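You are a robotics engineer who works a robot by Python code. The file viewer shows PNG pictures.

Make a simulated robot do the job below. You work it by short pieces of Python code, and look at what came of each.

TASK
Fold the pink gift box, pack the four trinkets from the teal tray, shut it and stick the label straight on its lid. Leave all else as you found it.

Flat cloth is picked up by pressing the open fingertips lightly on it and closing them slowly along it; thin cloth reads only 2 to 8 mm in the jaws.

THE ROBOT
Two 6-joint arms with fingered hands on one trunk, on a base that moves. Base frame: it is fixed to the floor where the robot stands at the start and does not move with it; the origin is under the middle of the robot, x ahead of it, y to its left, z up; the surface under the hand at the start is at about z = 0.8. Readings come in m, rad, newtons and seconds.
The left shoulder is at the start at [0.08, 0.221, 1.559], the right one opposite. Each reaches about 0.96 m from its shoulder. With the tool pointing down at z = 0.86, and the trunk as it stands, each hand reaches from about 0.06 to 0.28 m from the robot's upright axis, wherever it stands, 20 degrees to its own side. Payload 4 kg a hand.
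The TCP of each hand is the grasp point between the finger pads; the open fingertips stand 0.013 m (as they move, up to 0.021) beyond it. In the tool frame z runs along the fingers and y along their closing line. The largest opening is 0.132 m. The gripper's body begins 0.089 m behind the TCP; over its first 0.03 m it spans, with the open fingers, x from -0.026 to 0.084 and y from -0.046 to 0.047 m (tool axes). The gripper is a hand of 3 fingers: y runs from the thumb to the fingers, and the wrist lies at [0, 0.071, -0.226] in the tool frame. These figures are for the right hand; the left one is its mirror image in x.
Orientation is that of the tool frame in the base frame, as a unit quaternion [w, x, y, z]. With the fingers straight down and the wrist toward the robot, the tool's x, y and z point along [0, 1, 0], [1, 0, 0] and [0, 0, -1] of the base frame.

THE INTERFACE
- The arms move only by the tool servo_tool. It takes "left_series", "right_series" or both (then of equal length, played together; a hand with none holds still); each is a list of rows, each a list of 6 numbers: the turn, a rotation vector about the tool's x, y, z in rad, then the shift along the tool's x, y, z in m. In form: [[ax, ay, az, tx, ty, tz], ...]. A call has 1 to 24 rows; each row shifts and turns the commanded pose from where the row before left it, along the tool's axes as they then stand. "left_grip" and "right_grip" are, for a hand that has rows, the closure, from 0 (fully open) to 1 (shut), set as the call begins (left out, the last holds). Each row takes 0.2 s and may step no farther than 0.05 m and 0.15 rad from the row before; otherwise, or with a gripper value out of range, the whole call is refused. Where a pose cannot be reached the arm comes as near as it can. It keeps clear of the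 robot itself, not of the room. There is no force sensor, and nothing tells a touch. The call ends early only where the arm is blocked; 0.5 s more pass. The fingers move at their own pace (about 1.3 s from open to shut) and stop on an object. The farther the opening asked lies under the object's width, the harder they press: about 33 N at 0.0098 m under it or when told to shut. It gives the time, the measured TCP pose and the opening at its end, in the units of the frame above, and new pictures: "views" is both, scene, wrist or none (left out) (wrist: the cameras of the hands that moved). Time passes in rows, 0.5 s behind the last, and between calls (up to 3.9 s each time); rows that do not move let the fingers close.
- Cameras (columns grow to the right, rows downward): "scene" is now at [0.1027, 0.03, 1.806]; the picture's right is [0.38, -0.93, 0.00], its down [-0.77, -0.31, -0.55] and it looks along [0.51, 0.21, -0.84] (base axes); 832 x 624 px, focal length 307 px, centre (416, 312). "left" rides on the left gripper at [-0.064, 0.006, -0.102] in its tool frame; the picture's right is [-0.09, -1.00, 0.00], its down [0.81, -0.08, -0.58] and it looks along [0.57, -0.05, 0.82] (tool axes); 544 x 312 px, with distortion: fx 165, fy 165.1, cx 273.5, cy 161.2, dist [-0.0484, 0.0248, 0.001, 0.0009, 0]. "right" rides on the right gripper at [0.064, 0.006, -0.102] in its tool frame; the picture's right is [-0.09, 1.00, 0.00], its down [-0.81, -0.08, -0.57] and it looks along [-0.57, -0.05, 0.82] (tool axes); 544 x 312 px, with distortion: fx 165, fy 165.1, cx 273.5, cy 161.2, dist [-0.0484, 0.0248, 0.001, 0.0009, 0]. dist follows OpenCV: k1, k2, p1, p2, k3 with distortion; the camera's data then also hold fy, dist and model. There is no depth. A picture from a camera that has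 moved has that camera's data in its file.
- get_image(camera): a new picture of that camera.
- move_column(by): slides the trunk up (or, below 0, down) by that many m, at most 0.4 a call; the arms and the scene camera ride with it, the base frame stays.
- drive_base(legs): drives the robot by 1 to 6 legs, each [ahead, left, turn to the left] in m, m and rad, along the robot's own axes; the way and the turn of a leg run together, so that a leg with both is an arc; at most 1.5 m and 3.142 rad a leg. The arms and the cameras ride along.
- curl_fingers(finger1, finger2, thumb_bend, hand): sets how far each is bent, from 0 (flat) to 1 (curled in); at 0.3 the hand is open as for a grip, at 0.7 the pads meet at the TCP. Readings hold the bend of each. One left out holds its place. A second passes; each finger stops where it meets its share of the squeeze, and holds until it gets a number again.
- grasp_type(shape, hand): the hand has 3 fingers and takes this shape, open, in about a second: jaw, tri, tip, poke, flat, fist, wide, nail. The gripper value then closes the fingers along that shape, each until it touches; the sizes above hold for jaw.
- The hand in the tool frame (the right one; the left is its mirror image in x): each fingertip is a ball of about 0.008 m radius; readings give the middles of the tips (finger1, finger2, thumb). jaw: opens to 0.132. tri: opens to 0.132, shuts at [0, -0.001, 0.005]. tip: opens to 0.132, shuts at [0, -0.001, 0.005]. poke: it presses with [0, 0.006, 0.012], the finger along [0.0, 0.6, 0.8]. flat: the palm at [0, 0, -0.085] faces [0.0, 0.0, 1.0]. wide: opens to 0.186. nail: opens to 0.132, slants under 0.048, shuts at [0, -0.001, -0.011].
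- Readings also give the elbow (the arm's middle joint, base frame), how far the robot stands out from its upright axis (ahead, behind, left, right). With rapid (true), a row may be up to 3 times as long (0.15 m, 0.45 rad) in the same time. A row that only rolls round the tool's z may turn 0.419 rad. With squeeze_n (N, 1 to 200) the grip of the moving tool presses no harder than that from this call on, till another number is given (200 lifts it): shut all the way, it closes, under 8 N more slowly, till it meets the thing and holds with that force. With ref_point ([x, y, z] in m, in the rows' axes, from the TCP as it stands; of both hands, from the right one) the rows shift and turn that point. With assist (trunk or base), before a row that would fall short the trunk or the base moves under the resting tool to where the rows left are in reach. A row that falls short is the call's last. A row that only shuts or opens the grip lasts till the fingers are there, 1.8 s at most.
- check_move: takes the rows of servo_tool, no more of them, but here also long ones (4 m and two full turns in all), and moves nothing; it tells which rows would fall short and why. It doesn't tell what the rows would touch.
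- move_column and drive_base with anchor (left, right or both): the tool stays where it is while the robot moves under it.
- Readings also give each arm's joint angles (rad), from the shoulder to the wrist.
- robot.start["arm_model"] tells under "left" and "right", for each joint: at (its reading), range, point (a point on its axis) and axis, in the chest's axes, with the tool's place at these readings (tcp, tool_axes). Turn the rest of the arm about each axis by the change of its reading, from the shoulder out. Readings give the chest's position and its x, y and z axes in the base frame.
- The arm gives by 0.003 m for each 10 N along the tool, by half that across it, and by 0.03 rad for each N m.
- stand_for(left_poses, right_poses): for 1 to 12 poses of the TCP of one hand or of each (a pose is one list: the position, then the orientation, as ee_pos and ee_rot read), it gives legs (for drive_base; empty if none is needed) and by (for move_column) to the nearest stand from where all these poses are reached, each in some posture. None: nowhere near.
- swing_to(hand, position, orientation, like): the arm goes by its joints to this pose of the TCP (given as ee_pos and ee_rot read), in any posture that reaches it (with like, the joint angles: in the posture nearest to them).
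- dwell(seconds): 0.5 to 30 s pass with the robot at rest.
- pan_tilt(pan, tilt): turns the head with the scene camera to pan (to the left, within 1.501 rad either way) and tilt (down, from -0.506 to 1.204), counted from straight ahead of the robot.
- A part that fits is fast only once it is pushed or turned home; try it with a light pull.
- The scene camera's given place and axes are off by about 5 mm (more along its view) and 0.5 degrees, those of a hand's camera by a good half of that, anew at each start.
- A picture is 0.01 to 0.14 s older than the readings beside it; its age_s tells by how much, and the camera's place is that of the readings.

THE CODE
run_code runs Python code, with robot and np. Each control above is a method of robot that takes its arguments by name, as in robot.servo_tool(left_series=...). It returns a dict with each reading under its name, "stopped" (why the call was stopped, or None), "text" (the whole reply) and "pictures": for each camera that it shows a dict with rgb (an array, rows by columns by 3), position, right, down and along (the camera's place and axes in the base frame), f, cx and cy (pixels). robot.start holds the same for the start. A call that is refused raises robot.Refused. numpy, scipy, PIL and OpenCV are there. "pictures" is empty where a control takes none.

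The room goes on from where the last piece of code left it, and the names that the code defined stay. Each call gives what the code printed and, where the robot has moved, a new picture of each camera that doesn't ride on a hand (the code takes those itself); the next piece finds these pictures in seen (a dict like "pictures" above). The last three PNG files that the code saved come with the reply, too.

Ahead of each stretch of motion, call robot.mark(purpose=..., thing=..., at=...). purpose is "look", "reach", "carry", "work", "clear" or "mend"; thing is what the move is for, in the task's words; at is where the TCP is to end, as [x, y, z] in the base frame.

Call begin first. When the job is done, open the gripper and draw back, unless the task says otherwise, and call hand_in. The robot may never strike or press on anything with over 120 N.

Request:
begin()

```text
The code runs in /workdir/runs/start0.
t: 0.0
left_ee_pos: [0.4656, 0.495, 0.8973]
left_ee_rot: [-0.001, 0.707, 0.707, -0.001]
left_finger_gap: 0.1319
left_shape: jaw
left_bend: [0.3, 0.3, 0.3]
left_fingertips: [[-0.0124, 0.0746, 0.0055], [0.0117, 0.0746, 0.0048], [0.0, -0.0748, 0.004]]
left_joint angles: [0.545, 0.476, 0.0, 0.857, -0.363, -1.932, -0.567]
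left_elbow: [0.2559, 0.3291, 1.2431]
right_ee_pos: [0.5634, 0.0701, 0.9966]
right_ee_rot: [0.0, 0.707, 0.707, -0.001]
right_finger_gap: 0.132
right_shape: jaw
right_bend: [0.3, 0.3, 0.3]
right_fingertips: [[0.0114, 0.0745, 0.0055], [-0.0116, 0.0745, 0.0042], [-0.0005, -0.0747, 0.004]]
right_joint angles: [-0.483, 0.78, 0.0, 0.627, 0.337, -2.021, 0.534]
right_elbow: [0.3352, -0.086, 1.3175]
trunk travel left (down, up): [-0.811, 0.029]
robot x, y, heading: [-0.0011, -0.0002, 0.0]
stands out: [0.7, 0.29, 0.55, 0.315]
chest position: [0.0058, 0.0012, 1.5588]
chest axes: [[1.0, 0.0, -0.0031], [0.0, 1.0, -0.0016], [0.0031, 0.0016, 1.0]]
head pan, tilt: [0.384, 0.986]
at 0 s; pictures: scene
```

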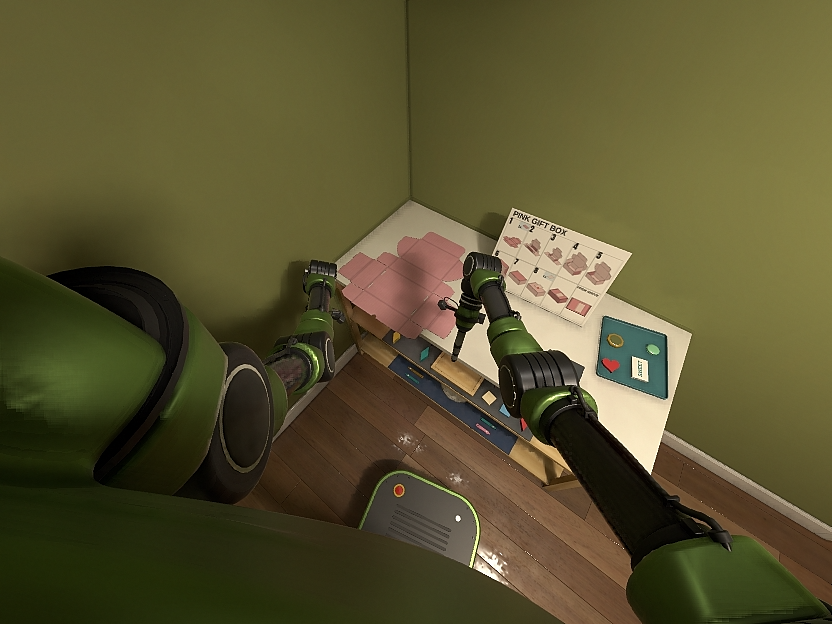

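```python
from PIL import Image
import cv2, json
print(robot.start.keys())
for k,v in robot.start.items():
    if k not in('pictures','text'): print(k,v)
P={}
for c in ['scene','left','right']:
    r=robot.get_image(camera=c)
    P[c]=r['pictures'][c]
    print(c,{k:v for k,v in P[c].items() if k!='rgb'})
im=Image.fromarray(P['scene']['rgb'])
im.crop((320,180,720,500)).resize((1600,1280),Image.LANCZOS).save('a.png')
Image.fromarray(P['left']['rgb']).resize((1088,624),Image.LANCZOS).save('b.png')
Image.fromarray(P['right']['rgb']).resize((1088,624),Image.LANCZOS).save('c.png')
```

```text
dict_keys(['stopped', 'text', 't', 'left_ee_pos', 'left_ee_rot', 'left_finger_gap', 'left_shape', 'left_bend', 'left_fingertips', 'left_joint angles', 'left_elbow', 'right_ee_pos', 'right_ee_rot', 'right_finger_gap', 'right_shape', 'right_bend', 'right_fingertips', 'right_joint angles', 'right_elbow', 'trunk travel left (down, up)', 'robot x, y, heading', 'stands out', 'chest position', 'chest axes', 'head pan, tilt', 'pictures', 'arm_model'])
stopped None
t 0.0
left_ee_pos [0.4656, 0.495, 0.8973]
left_ee_rot [-0.001, 0.707, 0.707, -0.001]
left_finger_gap 0.1319
left_shape jaw
left_bend [0.3, 0.3, 0.3]
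left_fingertips [[-0.0124, 0.0746, 0.0055], [0.0117, 0.0746, 0.0048], [0.0, -0.0748, 0.004]]
left_joint angles [0.545, 0.476, 0.0, 0.857, -0.363, -1.932, -0.567]
left_elbow [0.2559, 0.3291, 1.2431]
right_ee_pos [0.5634, 0.0701, 0.9966]
right_ee_rot [0.0, 0.707, 0.707, -0.001]
right_finger_gap 0.132
right_shape jaw
right_bend [0.3, 0.3, 0.3]
right_fingertips [[0.0114, 0.0745, 0.0055], [-0.0116, 0.0745, 0.0042], [-0.0005, -0.0747, 0.004]]
right_joint angles [-0.483, 0.78, 0.0, 0.627, 0.337, -2.021, 0.534]
right_elbow [0.3352, -0.086, 1.3175]
trunk travel left (down, up) [-0.811, 0.029]
robot x, y, heading [-0.0011, -0.0002, 0.0]
stands out [0.7, 0.29, 0.55, 0.315]
chest position [0.0058, 0.0012, 1.5588]
chest axes [[1.0, 0.0, -0.0031], [0.0, 1.0, -0.0016], [0.0031, 0.0016, 1.0]]
head pan, tilt [0.384, 0.986]
arm_model {'left': {'at': [0.54367, 0.47665, 0.0, 0.85748, -0.36268, -1.9319, -0.56723], 'range': [[-1.8675, 1.8675], [-1.15192, 2.16421], [0.0, 0.0], [0.03491, 2.56563], [-2.86234, 2.86234], [-2.00713, 2.00713], [-3.00197, 3.00197]], 'point': [[0.0749, 0.2182, 0.1043], [0.0752, 0.2184, 0.0007], [0.1197, 0.2453, -0.0991], [0.2523, 0.3253, -0.3144], [0.3359, 0.3759, -0.3766], [0.5295, 0.4929, -0.4304], [0.4848, 0.493, -0.4842]], 'axis': [[-0.0031, -0.0016, 1.0], [0.5174, -0.8558, 0.0003], [0.0, 0.0, 0.0], [0.5174, -0.8558, 0.0003], [-0.8326, -0.5033, 0.2312], [0.4136, -0.8426, -0.3449], [0.6388, -0.0014, 0.7693]], 'slides': [False, False, False, False, False, False, False], 'tcp': [0.46, 0.4934, -0.6563], 'tool_axes': [[-0.0003, 1.0, 0.002], [1.0, 0.0002, 0.0051], [0.0051, 0.002, -1.0]]}, 'right': {'at': [-0.48311, 0.77964, 0.0, 0.6271, 0.33755, -2.02074, 0.53372], 'range': [[-1.8675, 1.8675], [-1.15192, 2.16421], [0.0, 0.0], [0.03491, 2.56563], [-2.86234, 2.86234], [-2.00713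, 2.00713], [-3.00197, 3.00197]], 'point': [[0.0749, -0.2234, 0.1036], [0.0752, -0.2233, 0.0], [0.1455, -0.1864, -0.0797], [0.3333, -0.0879, -0.239], [0.4236, -0.0405, -0.294], [0.6269, 0.0662, -0.3312], [0.5822, 0.0663, -0.385]], 'axis': [[0.0031, 0.0016, -1.0], [0.4646, -0.8855, 0.0], [0.0, 0.0, 0.0], [0.4646, -0.8855, 0.0], [0.8741, 0.4586, -0.1599], [0.3915, -0.8602, -0.3268], [-0.639, 0.0014, -0.7692]], 'slides': [False, False, False, False, False, False, False], 'tcp': [0.5573, 0.0666, -0.5571], 'tool_axes': [[-0.0001, 1.0, 0.002], [1.0, 0.0001, 0.005], [0.005, 0.002, -1.0]]}}
scene {'position': array([0.1027, 0.03  , 1.806 ]), 'right': array([ 3.751e-01, -9.270e-01,  3.000e-04]), 'down': array([-0.7747, -0.3136, -0.549 ]), 'along': array([ 0.509 ,  0.2057, -0.8358]), 'f': 306.7, 'cx': 416.0, 'cy': 312.0, 'age_s': 0.043}
left {'position': array([0.4707, 0.4322, 0.9993]), 'right': array([-9.958e-01, -9.200e-02,  4.000e-04]), 'down': array([-0.0751,  0.8149,  0.5748]), 'along': array([-0.0533,  0.5723, -0.8183]), 'f': 165.0, 'cx': 273.5, 'cy': 161.2, 'fy': 165.1, 'dist': array([-0.0484,  0.0248,  0.001 ,  0.0009,  0.    ]), 'model': 'radial', 'age_s': 0.036}
right {'position': array([0.5687, 0.1339, 1.1004]), 'right': array([ 9.957e-01, -9.300e-02, -6.000e-04]), 'down': array([-0.0758, -0.8141,  0.5758]), 'along': array([-0.054 , -0.5733, -0.8176]), 'f': 165.0, 'cx': 273.5, 'cy': 161.2, 'fy': 165.1, 'dist': array([-0.0484,  0.0248,  0.001 ,  0.0009,  0.    ]), 'model': 'radial', 'age_s': 0.024}
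at 0 s; pictures: a.png, b.png, c.png
```

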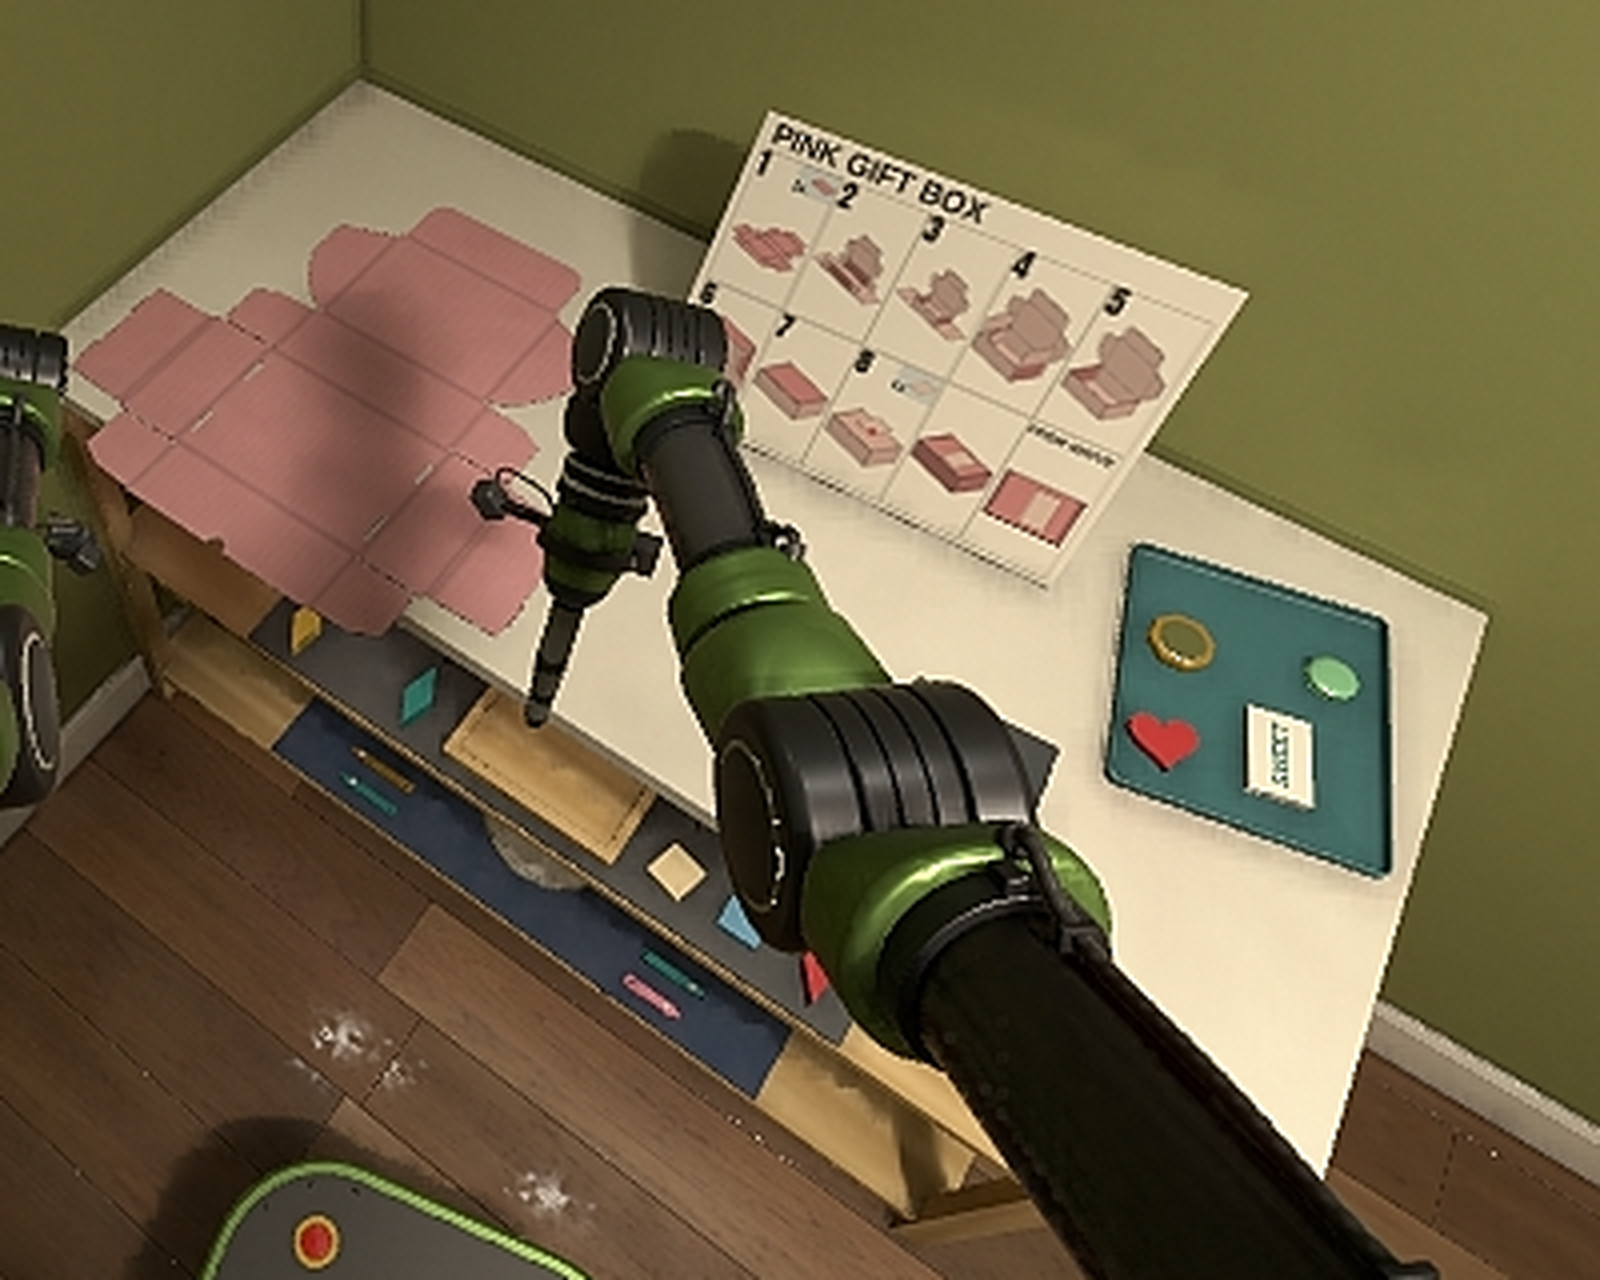

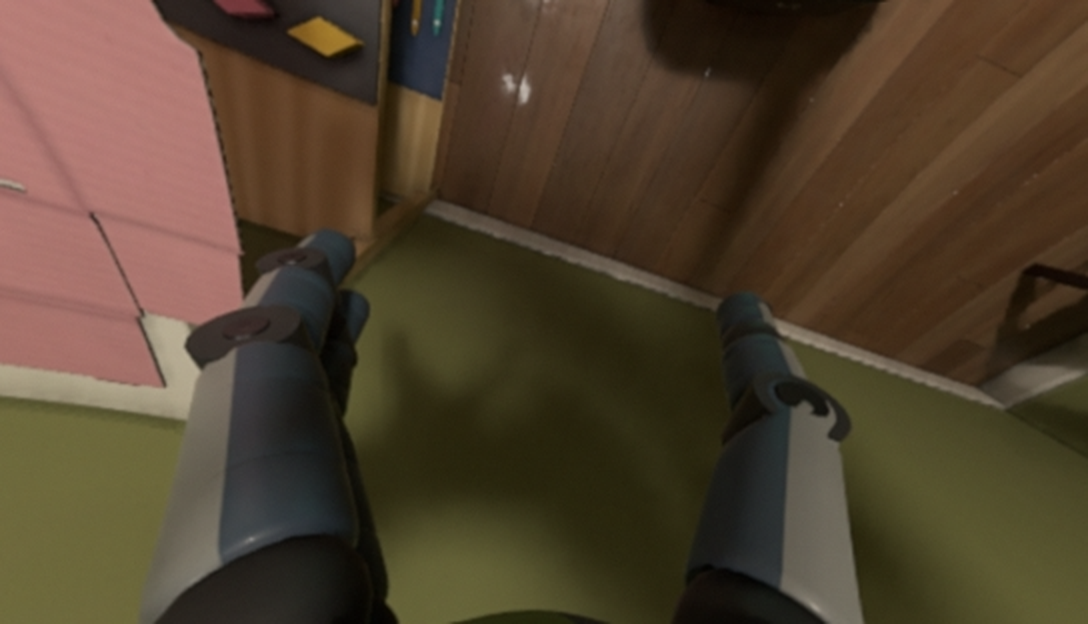

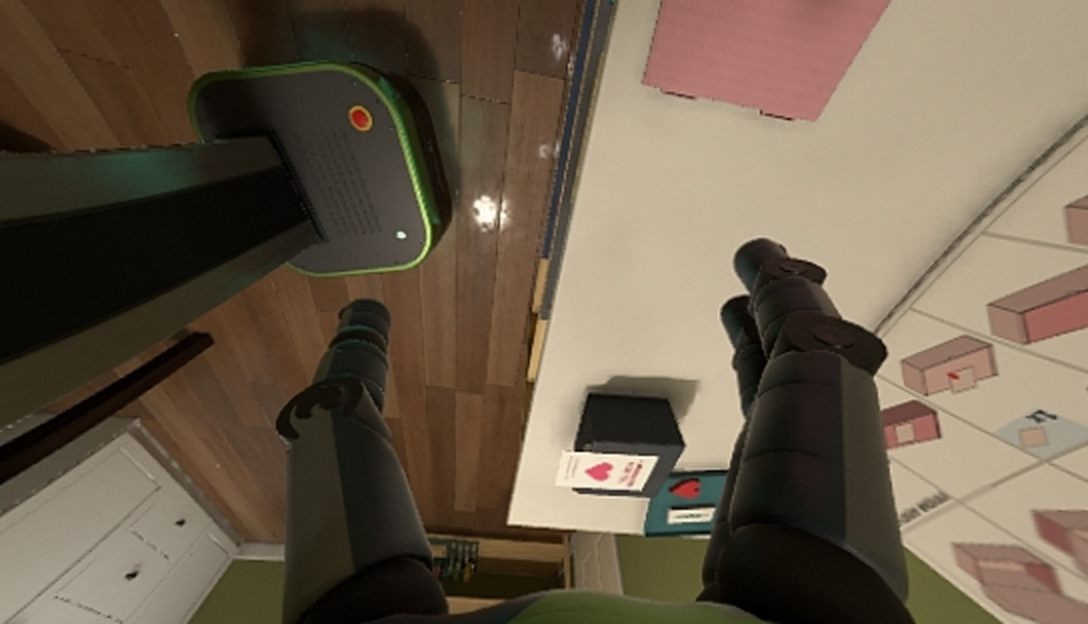

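```python
from scipy.spatial.transform import Rotation as Rot
def proj(c,X):
    X=np.asarray(X,float); d=X-np.array(c['position'])
    x=d@np.array(c['right']); y=d@np.array(c['down']); z=d@np.array(c['along'])
    z=np.where(z<1e-3,1e-3,z)
    x=x/z;y=y/z
    if 'dist' in c:
        k1,k2,p1,p2,k3=c['dist']; r2=x*x+y*y; r2=np.minimum(r2,30)
        s=1+k1*r2+k2*r2**2+k3*r2**3
        x,y=x*s+2*p1*x*y+p2*(r2+2*x*x), y*s+p1*(r2+2*y*y)+2*p2*x*y
    return np.stack([c['f']*x+c['cx'],c.get('fy',c['f'])*y+c['cy']],-1)
def ray(c,u,v):
    if 'dist' in c:
        K=np.array([[c['f'],0,c['cx']],[0,c['fy'],c['cy']],[0,0,1]])
        x,y=cv2.undistortPointsIter(np.array([[[u,v]]],float),K,np.array(c['dist']),None,None,(3,100,1e-9))[0,0]
    else: x,y=(u-c['cx'])/c['f'],(v-c['cy'])/c['f']
    d=x*np.array(c['right'])+y*np.array(c['down'])+np.array(c['along'])
    return d/np.linalg.norm(d)
def onz(c,u,v,z=0.8):
    d=ray(c,u,v);p=np.array(c['position']);return p+d*(z-p[2])/d[2]
def tri(obs):
    A=np.zeros((3,3));b=np.zeros(3)
    for c,u,v in obs:
        d=ray(c,u,v);M=np.eye(3)-np.outer(d,d);A+=M;b+=M@np.array(c['position'])
    X=np.linalg.solve(A,b)
    return X,[float(np.linalg.norm(np.cross(ray(c,u,v),X-np.array(c['position'])))) for c,u,v in obs]
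def top(c,x0,x1,y0,y1,z=0.8,res=0.0005,grid=0.05,name=None,gain=1.0):
    xs=np.arange(x1,x0,-res);ys=np.arange(y1,y0,-res)
    X,Y=np.meshgrid(xs,ys,indexing='ij')
    uv=proj(c,np.stack([X,Y,np.full_like(X,z)],-1)).astype(np.float32)
    im=cv2.remap(c['rgb'],uv[...,0],uv[...,1],cv2.INTER_CUBIC)
    im=np.clip(im*gain,0,255).astype(np.uint8).copy()
    if grid:
        for x in np.arange(np.ceil(x0/grid)*grid,x1,grid):
            r=int(round((x1-x)/res)); cv2.putText(im,'%.2f'%x,(0,r),0,0.45,(255,255,0),1)
            for y in np.arange(np.ceil(y0/grid)*grid,y1,grid):
                q=int(round((y1-y)/res)); cv2.drawMarker(im,(q,r),(0,255,255),0,7,1)
        for y in np.arange(np.ceil(y0/grid)*grid,y1,grid):
            q=int(round((y1-y)/res)); cv2.putText(im,'%.2f'%y,(q-15,12),0,0.45,(255,255,0),1)
    if name: Image.fromarray(im).save(name)
    return im
def crop(c,x0,y0,x1,y1,s=4,name='a.png',gain=1.0):
    im=np.clip(c['rgb'][y0:y1,x0:x1]*gain,0,255).astype(np.uint8)
    im=cv2.resize(im,None,fx=s,fy=s,interpolation=cv2.INTER_CUBIC)
    Image.fromarray(im).save(name)
top(P['scene'],0.4,1.15,-0.6,0.8,res=0.001,grid=0.1,name='a.png')
top(P['scene'],0.45,1.05,0.1,0.75,res=0.0005,name='b.png',gain=1.3)
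src=np.float32([[512.5,207.5],[632,253],[582,327],[481,281]])
H=cv2.getPerspectiveTransform(src,np.float32([[50,50],[1550,50],[1550,1000],[50,1000]]))
Image.fromarray(cv2.warpPerspective(P['scene']['rgb'],H,(1600,1050),flags=cv2.INTER_CUBIC)).save('c.png')
```

```text
at 0 s; pictures: a.png, b.png, c.png
```

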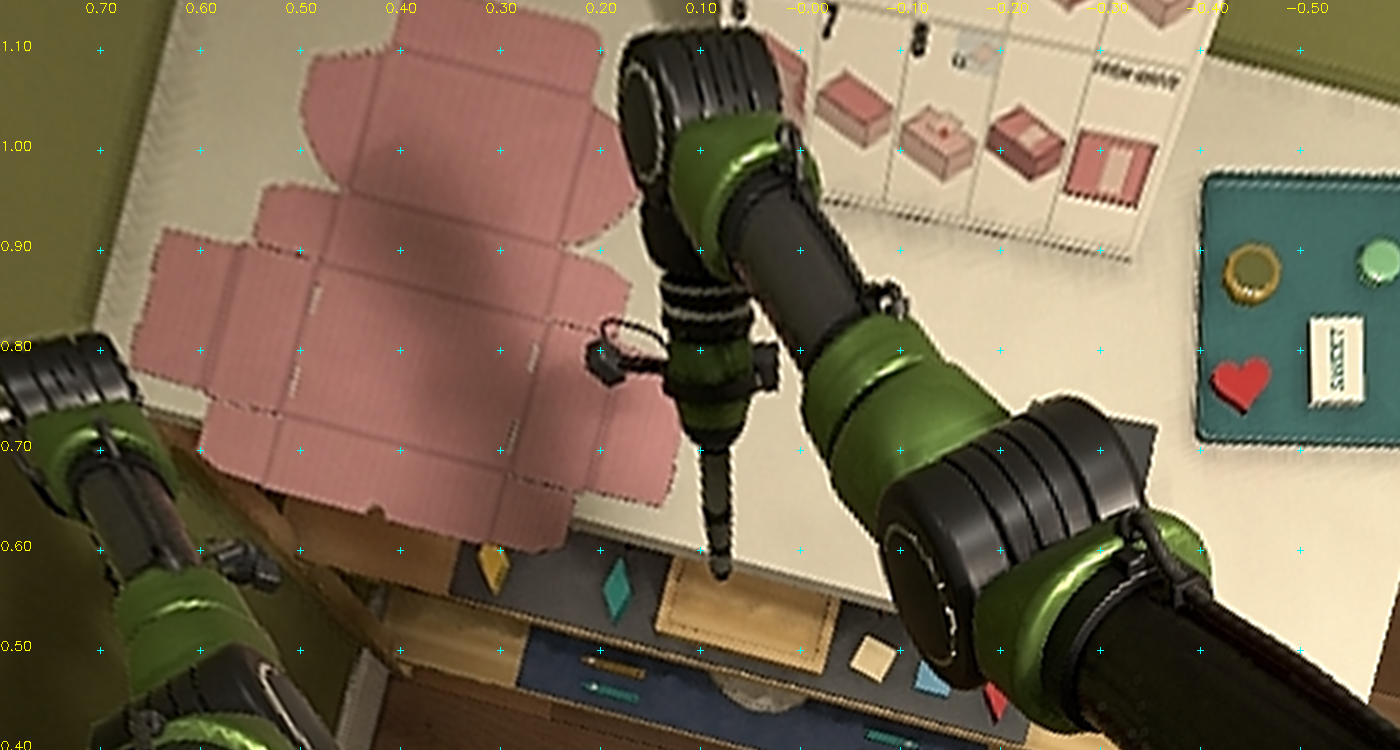

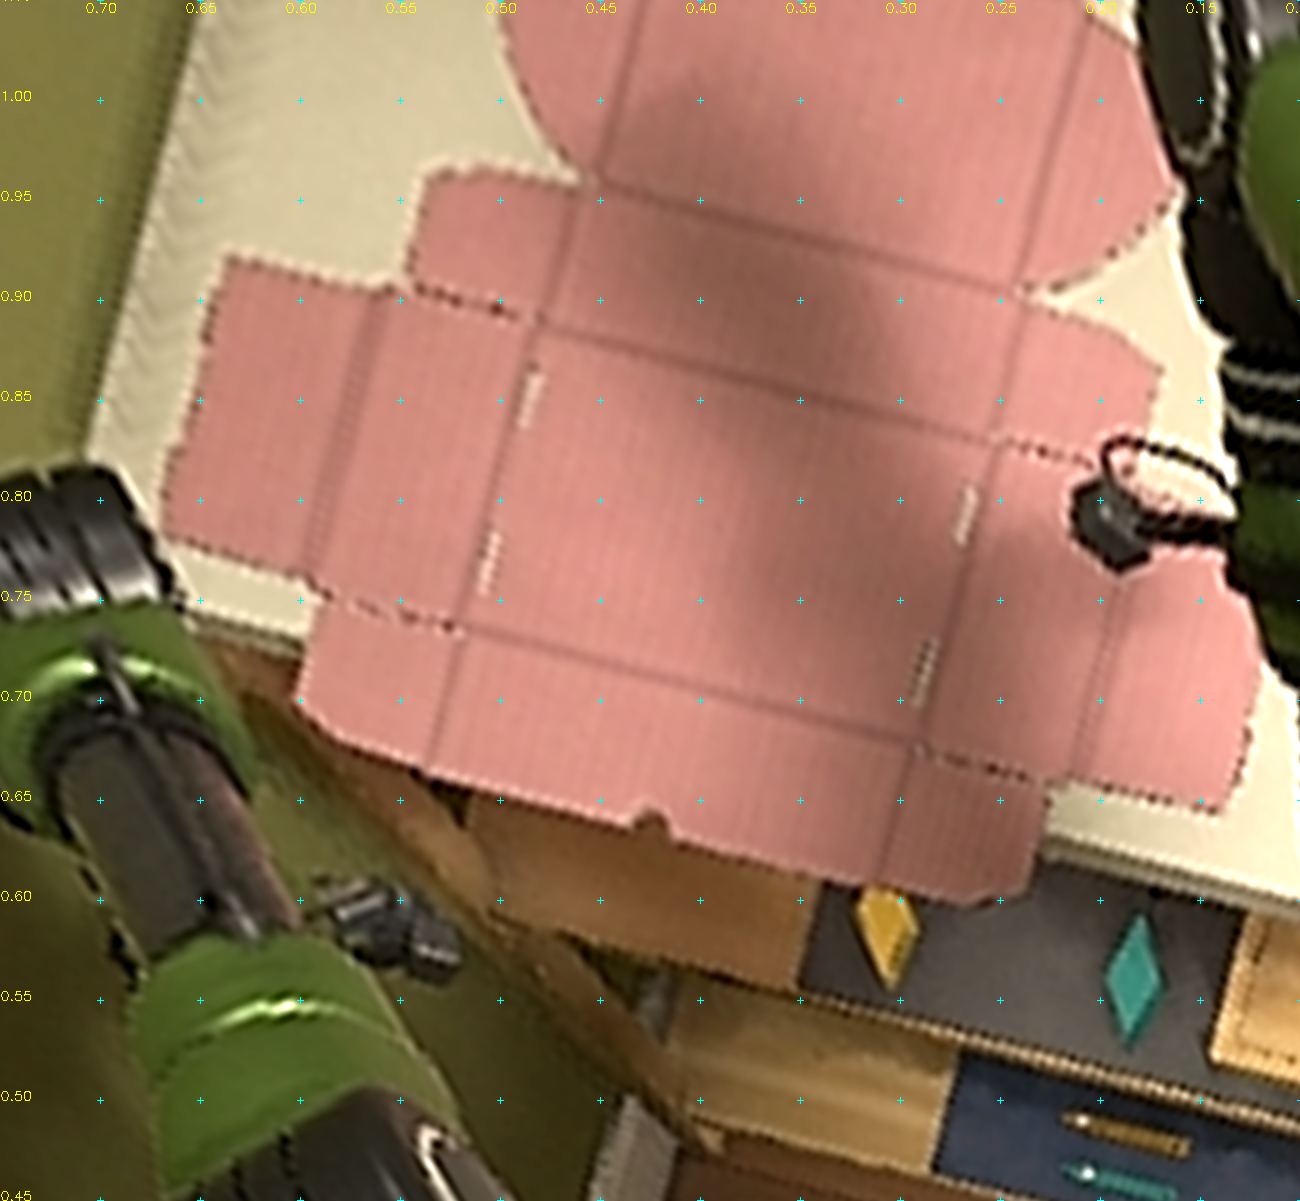

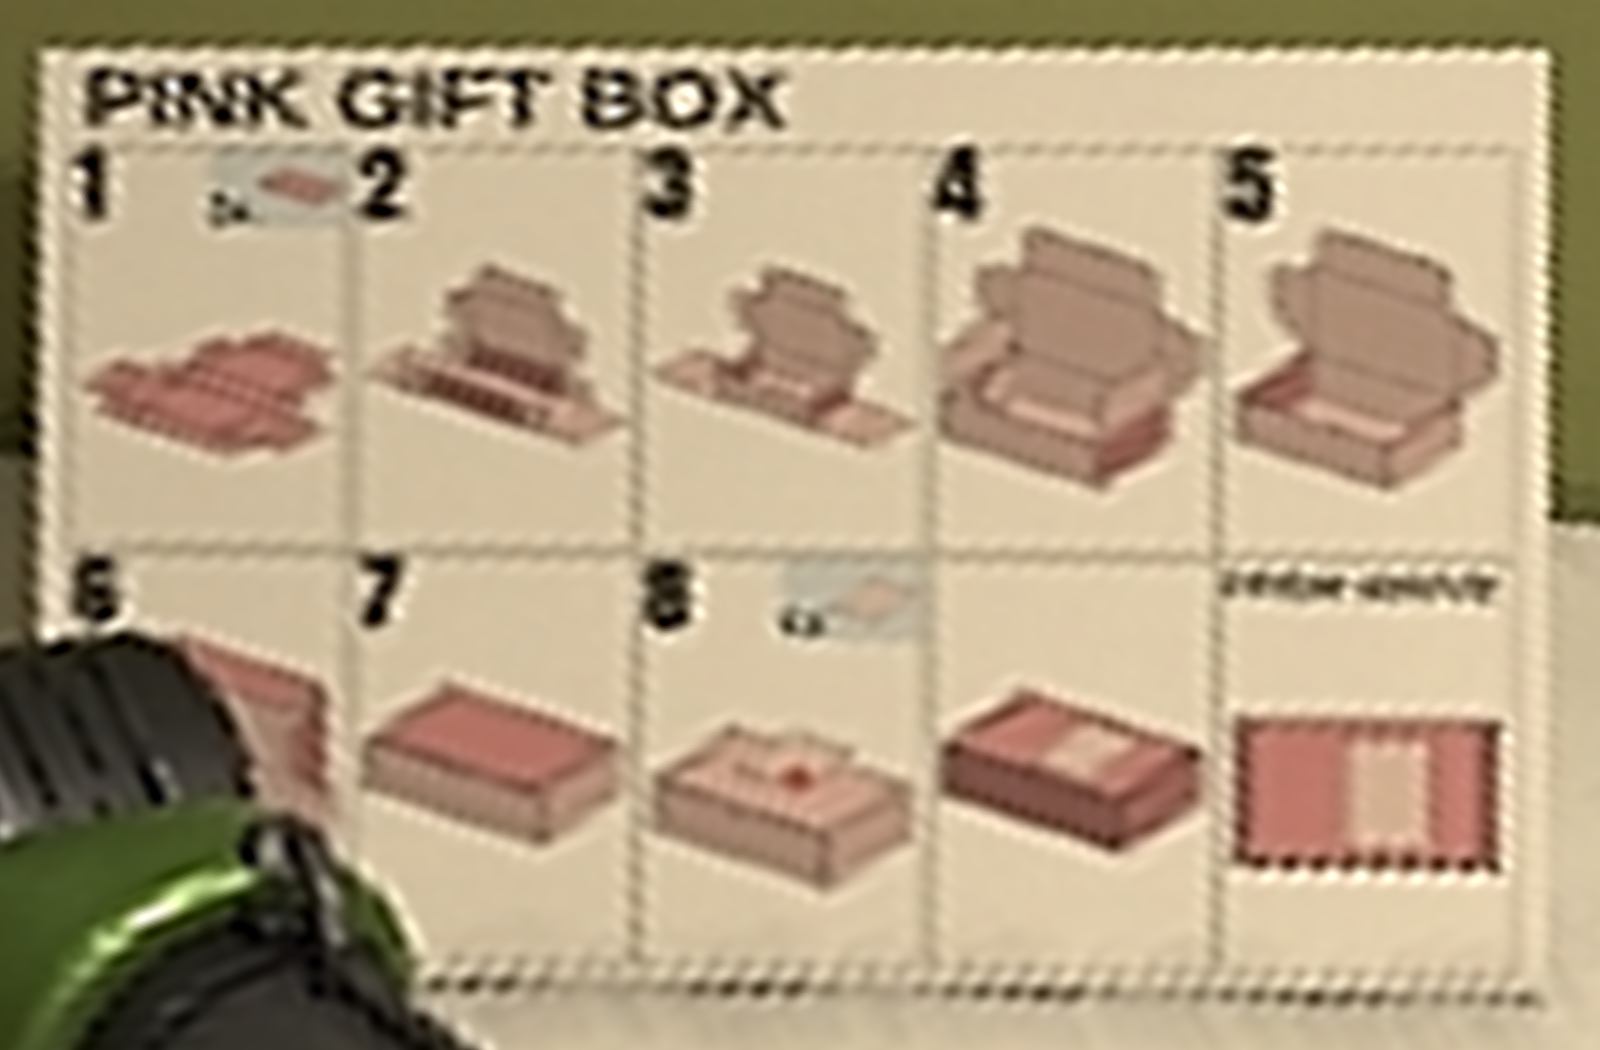

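```python
S0=P['scene']
def s_uv(x,y,z=0.8): return proj(S0,[x,y,z])
for nm,(x,y),c,(u,v) in [('L inner front corner',(0.783,0.669),'left',(82.5,193)),('L base front corner',(0.736,0.52),'left',(46,107)),('R inner front corner',(0.644,0.141),'right',(321.5,42))]:
    print(nm,tri([(S0,*s_uv(x,y)),(P[c],u,v)]))
a=top(P['left'],0.45,0.95,0.3,0.8,res=0.0007)
b=top(P['right'],0.45,0.95,-0.2,0.3,res=0.0007)
Image.fromarray(np.hstack([a,b])).save('a.png')
crop(P['right'],250,150,400,290,8,'b.png')
crop(P['right'],400,60,544,312,5,'c.png')
```

```text
L inner front corner (array([0.78246784, 0.66838287, 0.80075359]), [0.00013394871818957395, 0.00013394871818965282])
L base front corner (array([0.73365459, 0.5172427 , 0.80291739]), [0.0012010696765295847, 0.0012010696765296777])
R inner front corner (array([0.63527079, 0.13650836, 0.81812566]), [0.0026903813439881183, 0.002690381343988154])
at 0 s; pictures: a.png, b.png, c.png
```

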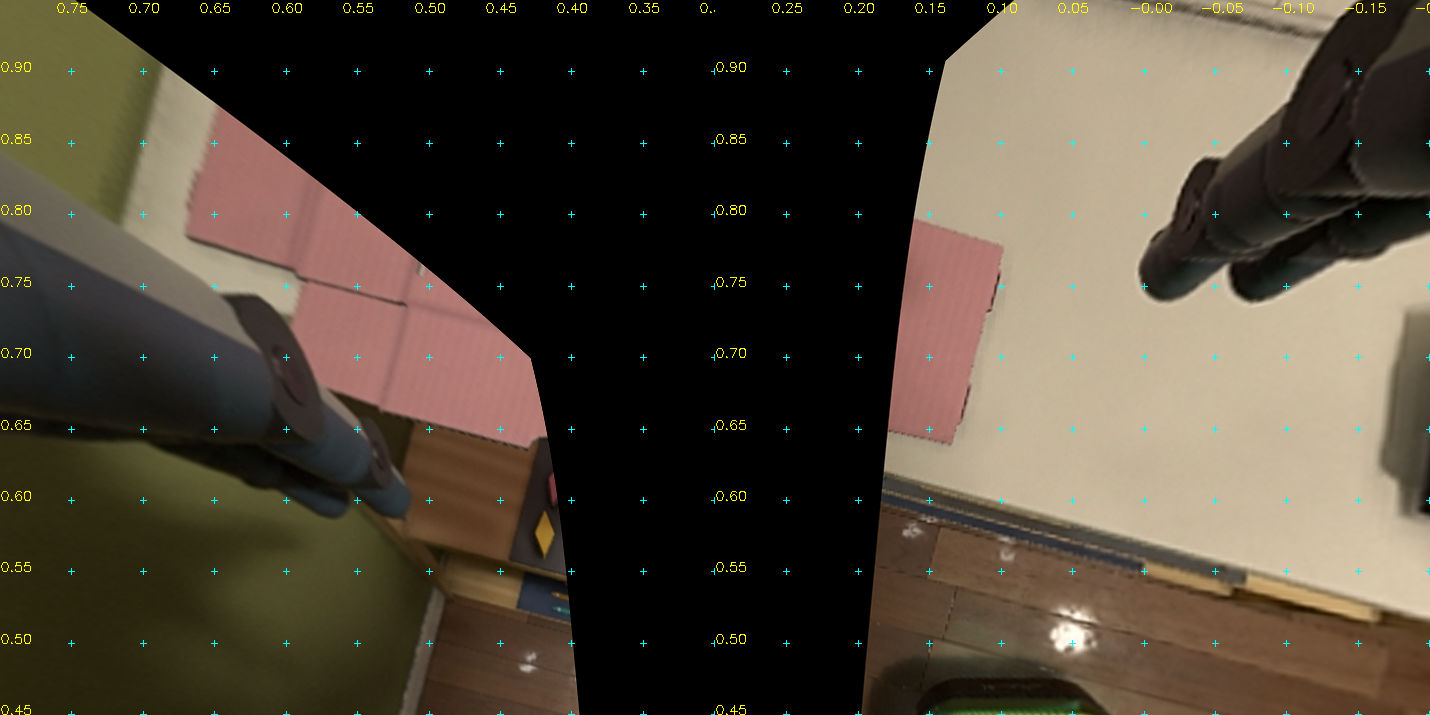

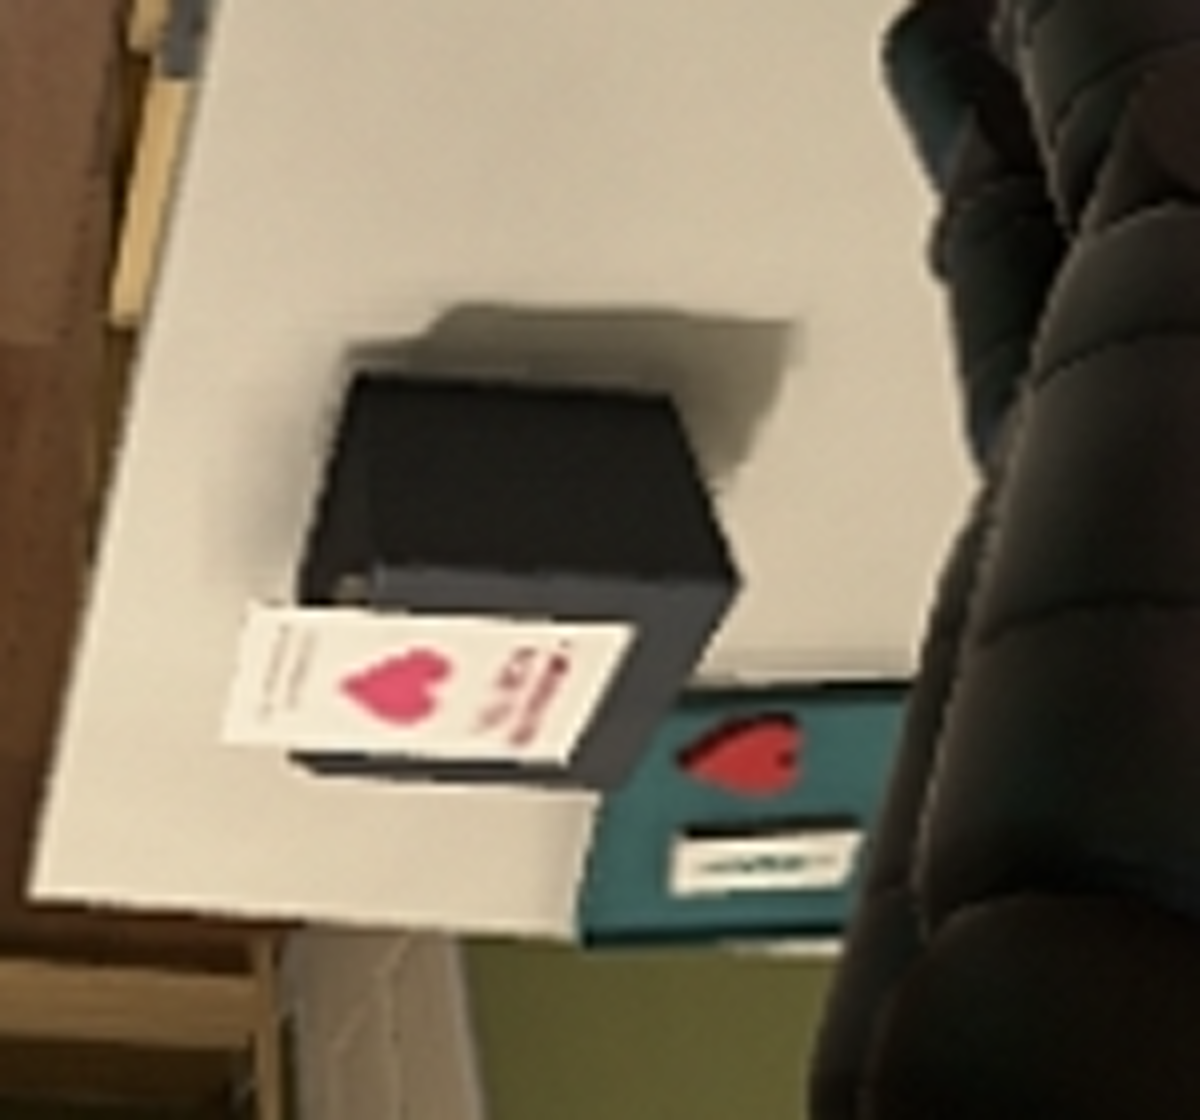

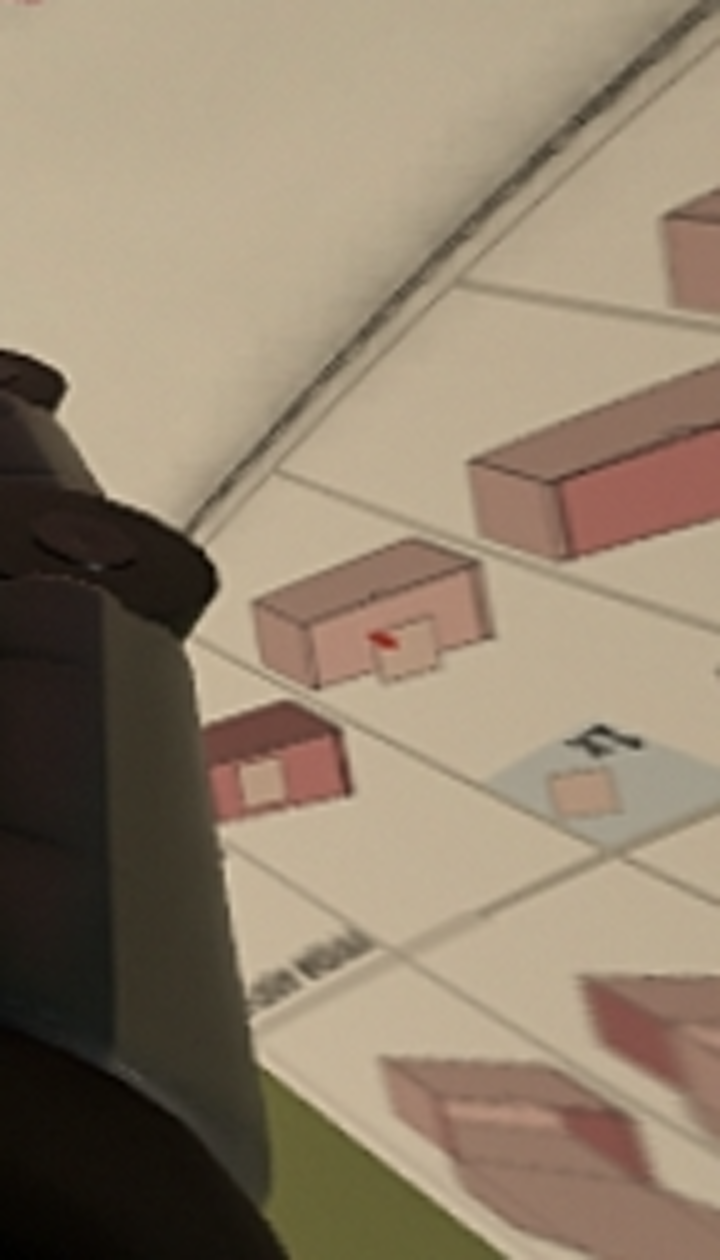

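```python
X,e=tri([(S0,399,491),(P['right'],180,59.5)]);print('button',X,e)
X,e=tri([(S0,458,518.5),(P['right'],200.5,117.5)]);print('led',X,e)
zb=X[2]
for uv in [(385,474),(400,470.5),(430,479),(465,496),(478,513),(480,535),(360,525)]:
    print(uv,onz(S0,*uv,zb).round(3))
TH=np.radians(-14.3)
EU=np.array([np.cos(TH),np.sin(TH),0]);EV=np.array([-np.sin(TH),np.cos(TH),0]);EZ=np.array([0,0,1.])
RT=np.stack([EU,EV,EZ],1)   # table->base
def T2B(p): return np.asarray(p,float)@RT.T
def B2T(p): return np.asarray(p,float)@RT
def camT(c):
    d=dict(c)
    for k in('position','right','down','along'): d[k]=B2T(c[k])
    return d
S0T=camT(S0)
top(S0T,0.45,1.2,0.2,0.95,z=0.802,res=0.0006,name='a.png',gain=1.3)
top(S0T,0.45,1.2,-0.55,0.35,z=0.802,res=0.0007,name='b.png')
# floor points: table feet, skirting
for nm,uv in [('left foot',(362,353)),('right foot',(546,488)),('skirt1',(356,351)),('skirt2',(277,437)),('skirt back',(663,444))]:
    print(nm,onz(S0T,*uv,0).round(3))
for uv in [(412,200),(336,261),(692,333),(652,472)]:
    print('table',onz(S0T,*uv,0.8).round(3))
crop(S0,260,240,460,460,6,'c.png',1.6)
```

```text
button [0.15093475 0.12995242 0.25681797] [0.0007334094642474622, 0.0007334094642474932]
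led [ 0.15210546 -0.13913229  0.25636005] [0.0011425003642665263, 0.0011425003642665551]
(385, 474) [0.188 0.214 0.256]
(400, 470.5) [0.226 0.157 0.256]
(430, 479) [0.245 0.02  0.256]
(465, 496) [ 0.241 -0.144  0.256]
(478, 513) [ 0.203 -0.213  0.256]
(480, 535) [ 0.133 -0.241  0.256]
(360, 525) [-0.021  0.23   0.256]
left foot [0.585 0.85  0.   ]
right foot [ 0.574 -0.417  0.   ]
skirt1 [0.573 0.891 0.   ]
skirt2 [-0.079  0.887  0.   ]
skirt back [ 1.153 -0.85   0.   ]
table [1.17  0.872 0.8  ]
table [0.632 0.889 0.8  ]
table [ 1.163 -0.445  0.8  ]
table [ 0.583 -0.442  0.8  ]
at 0 s; pictures: a.png, b.png, c.png
```

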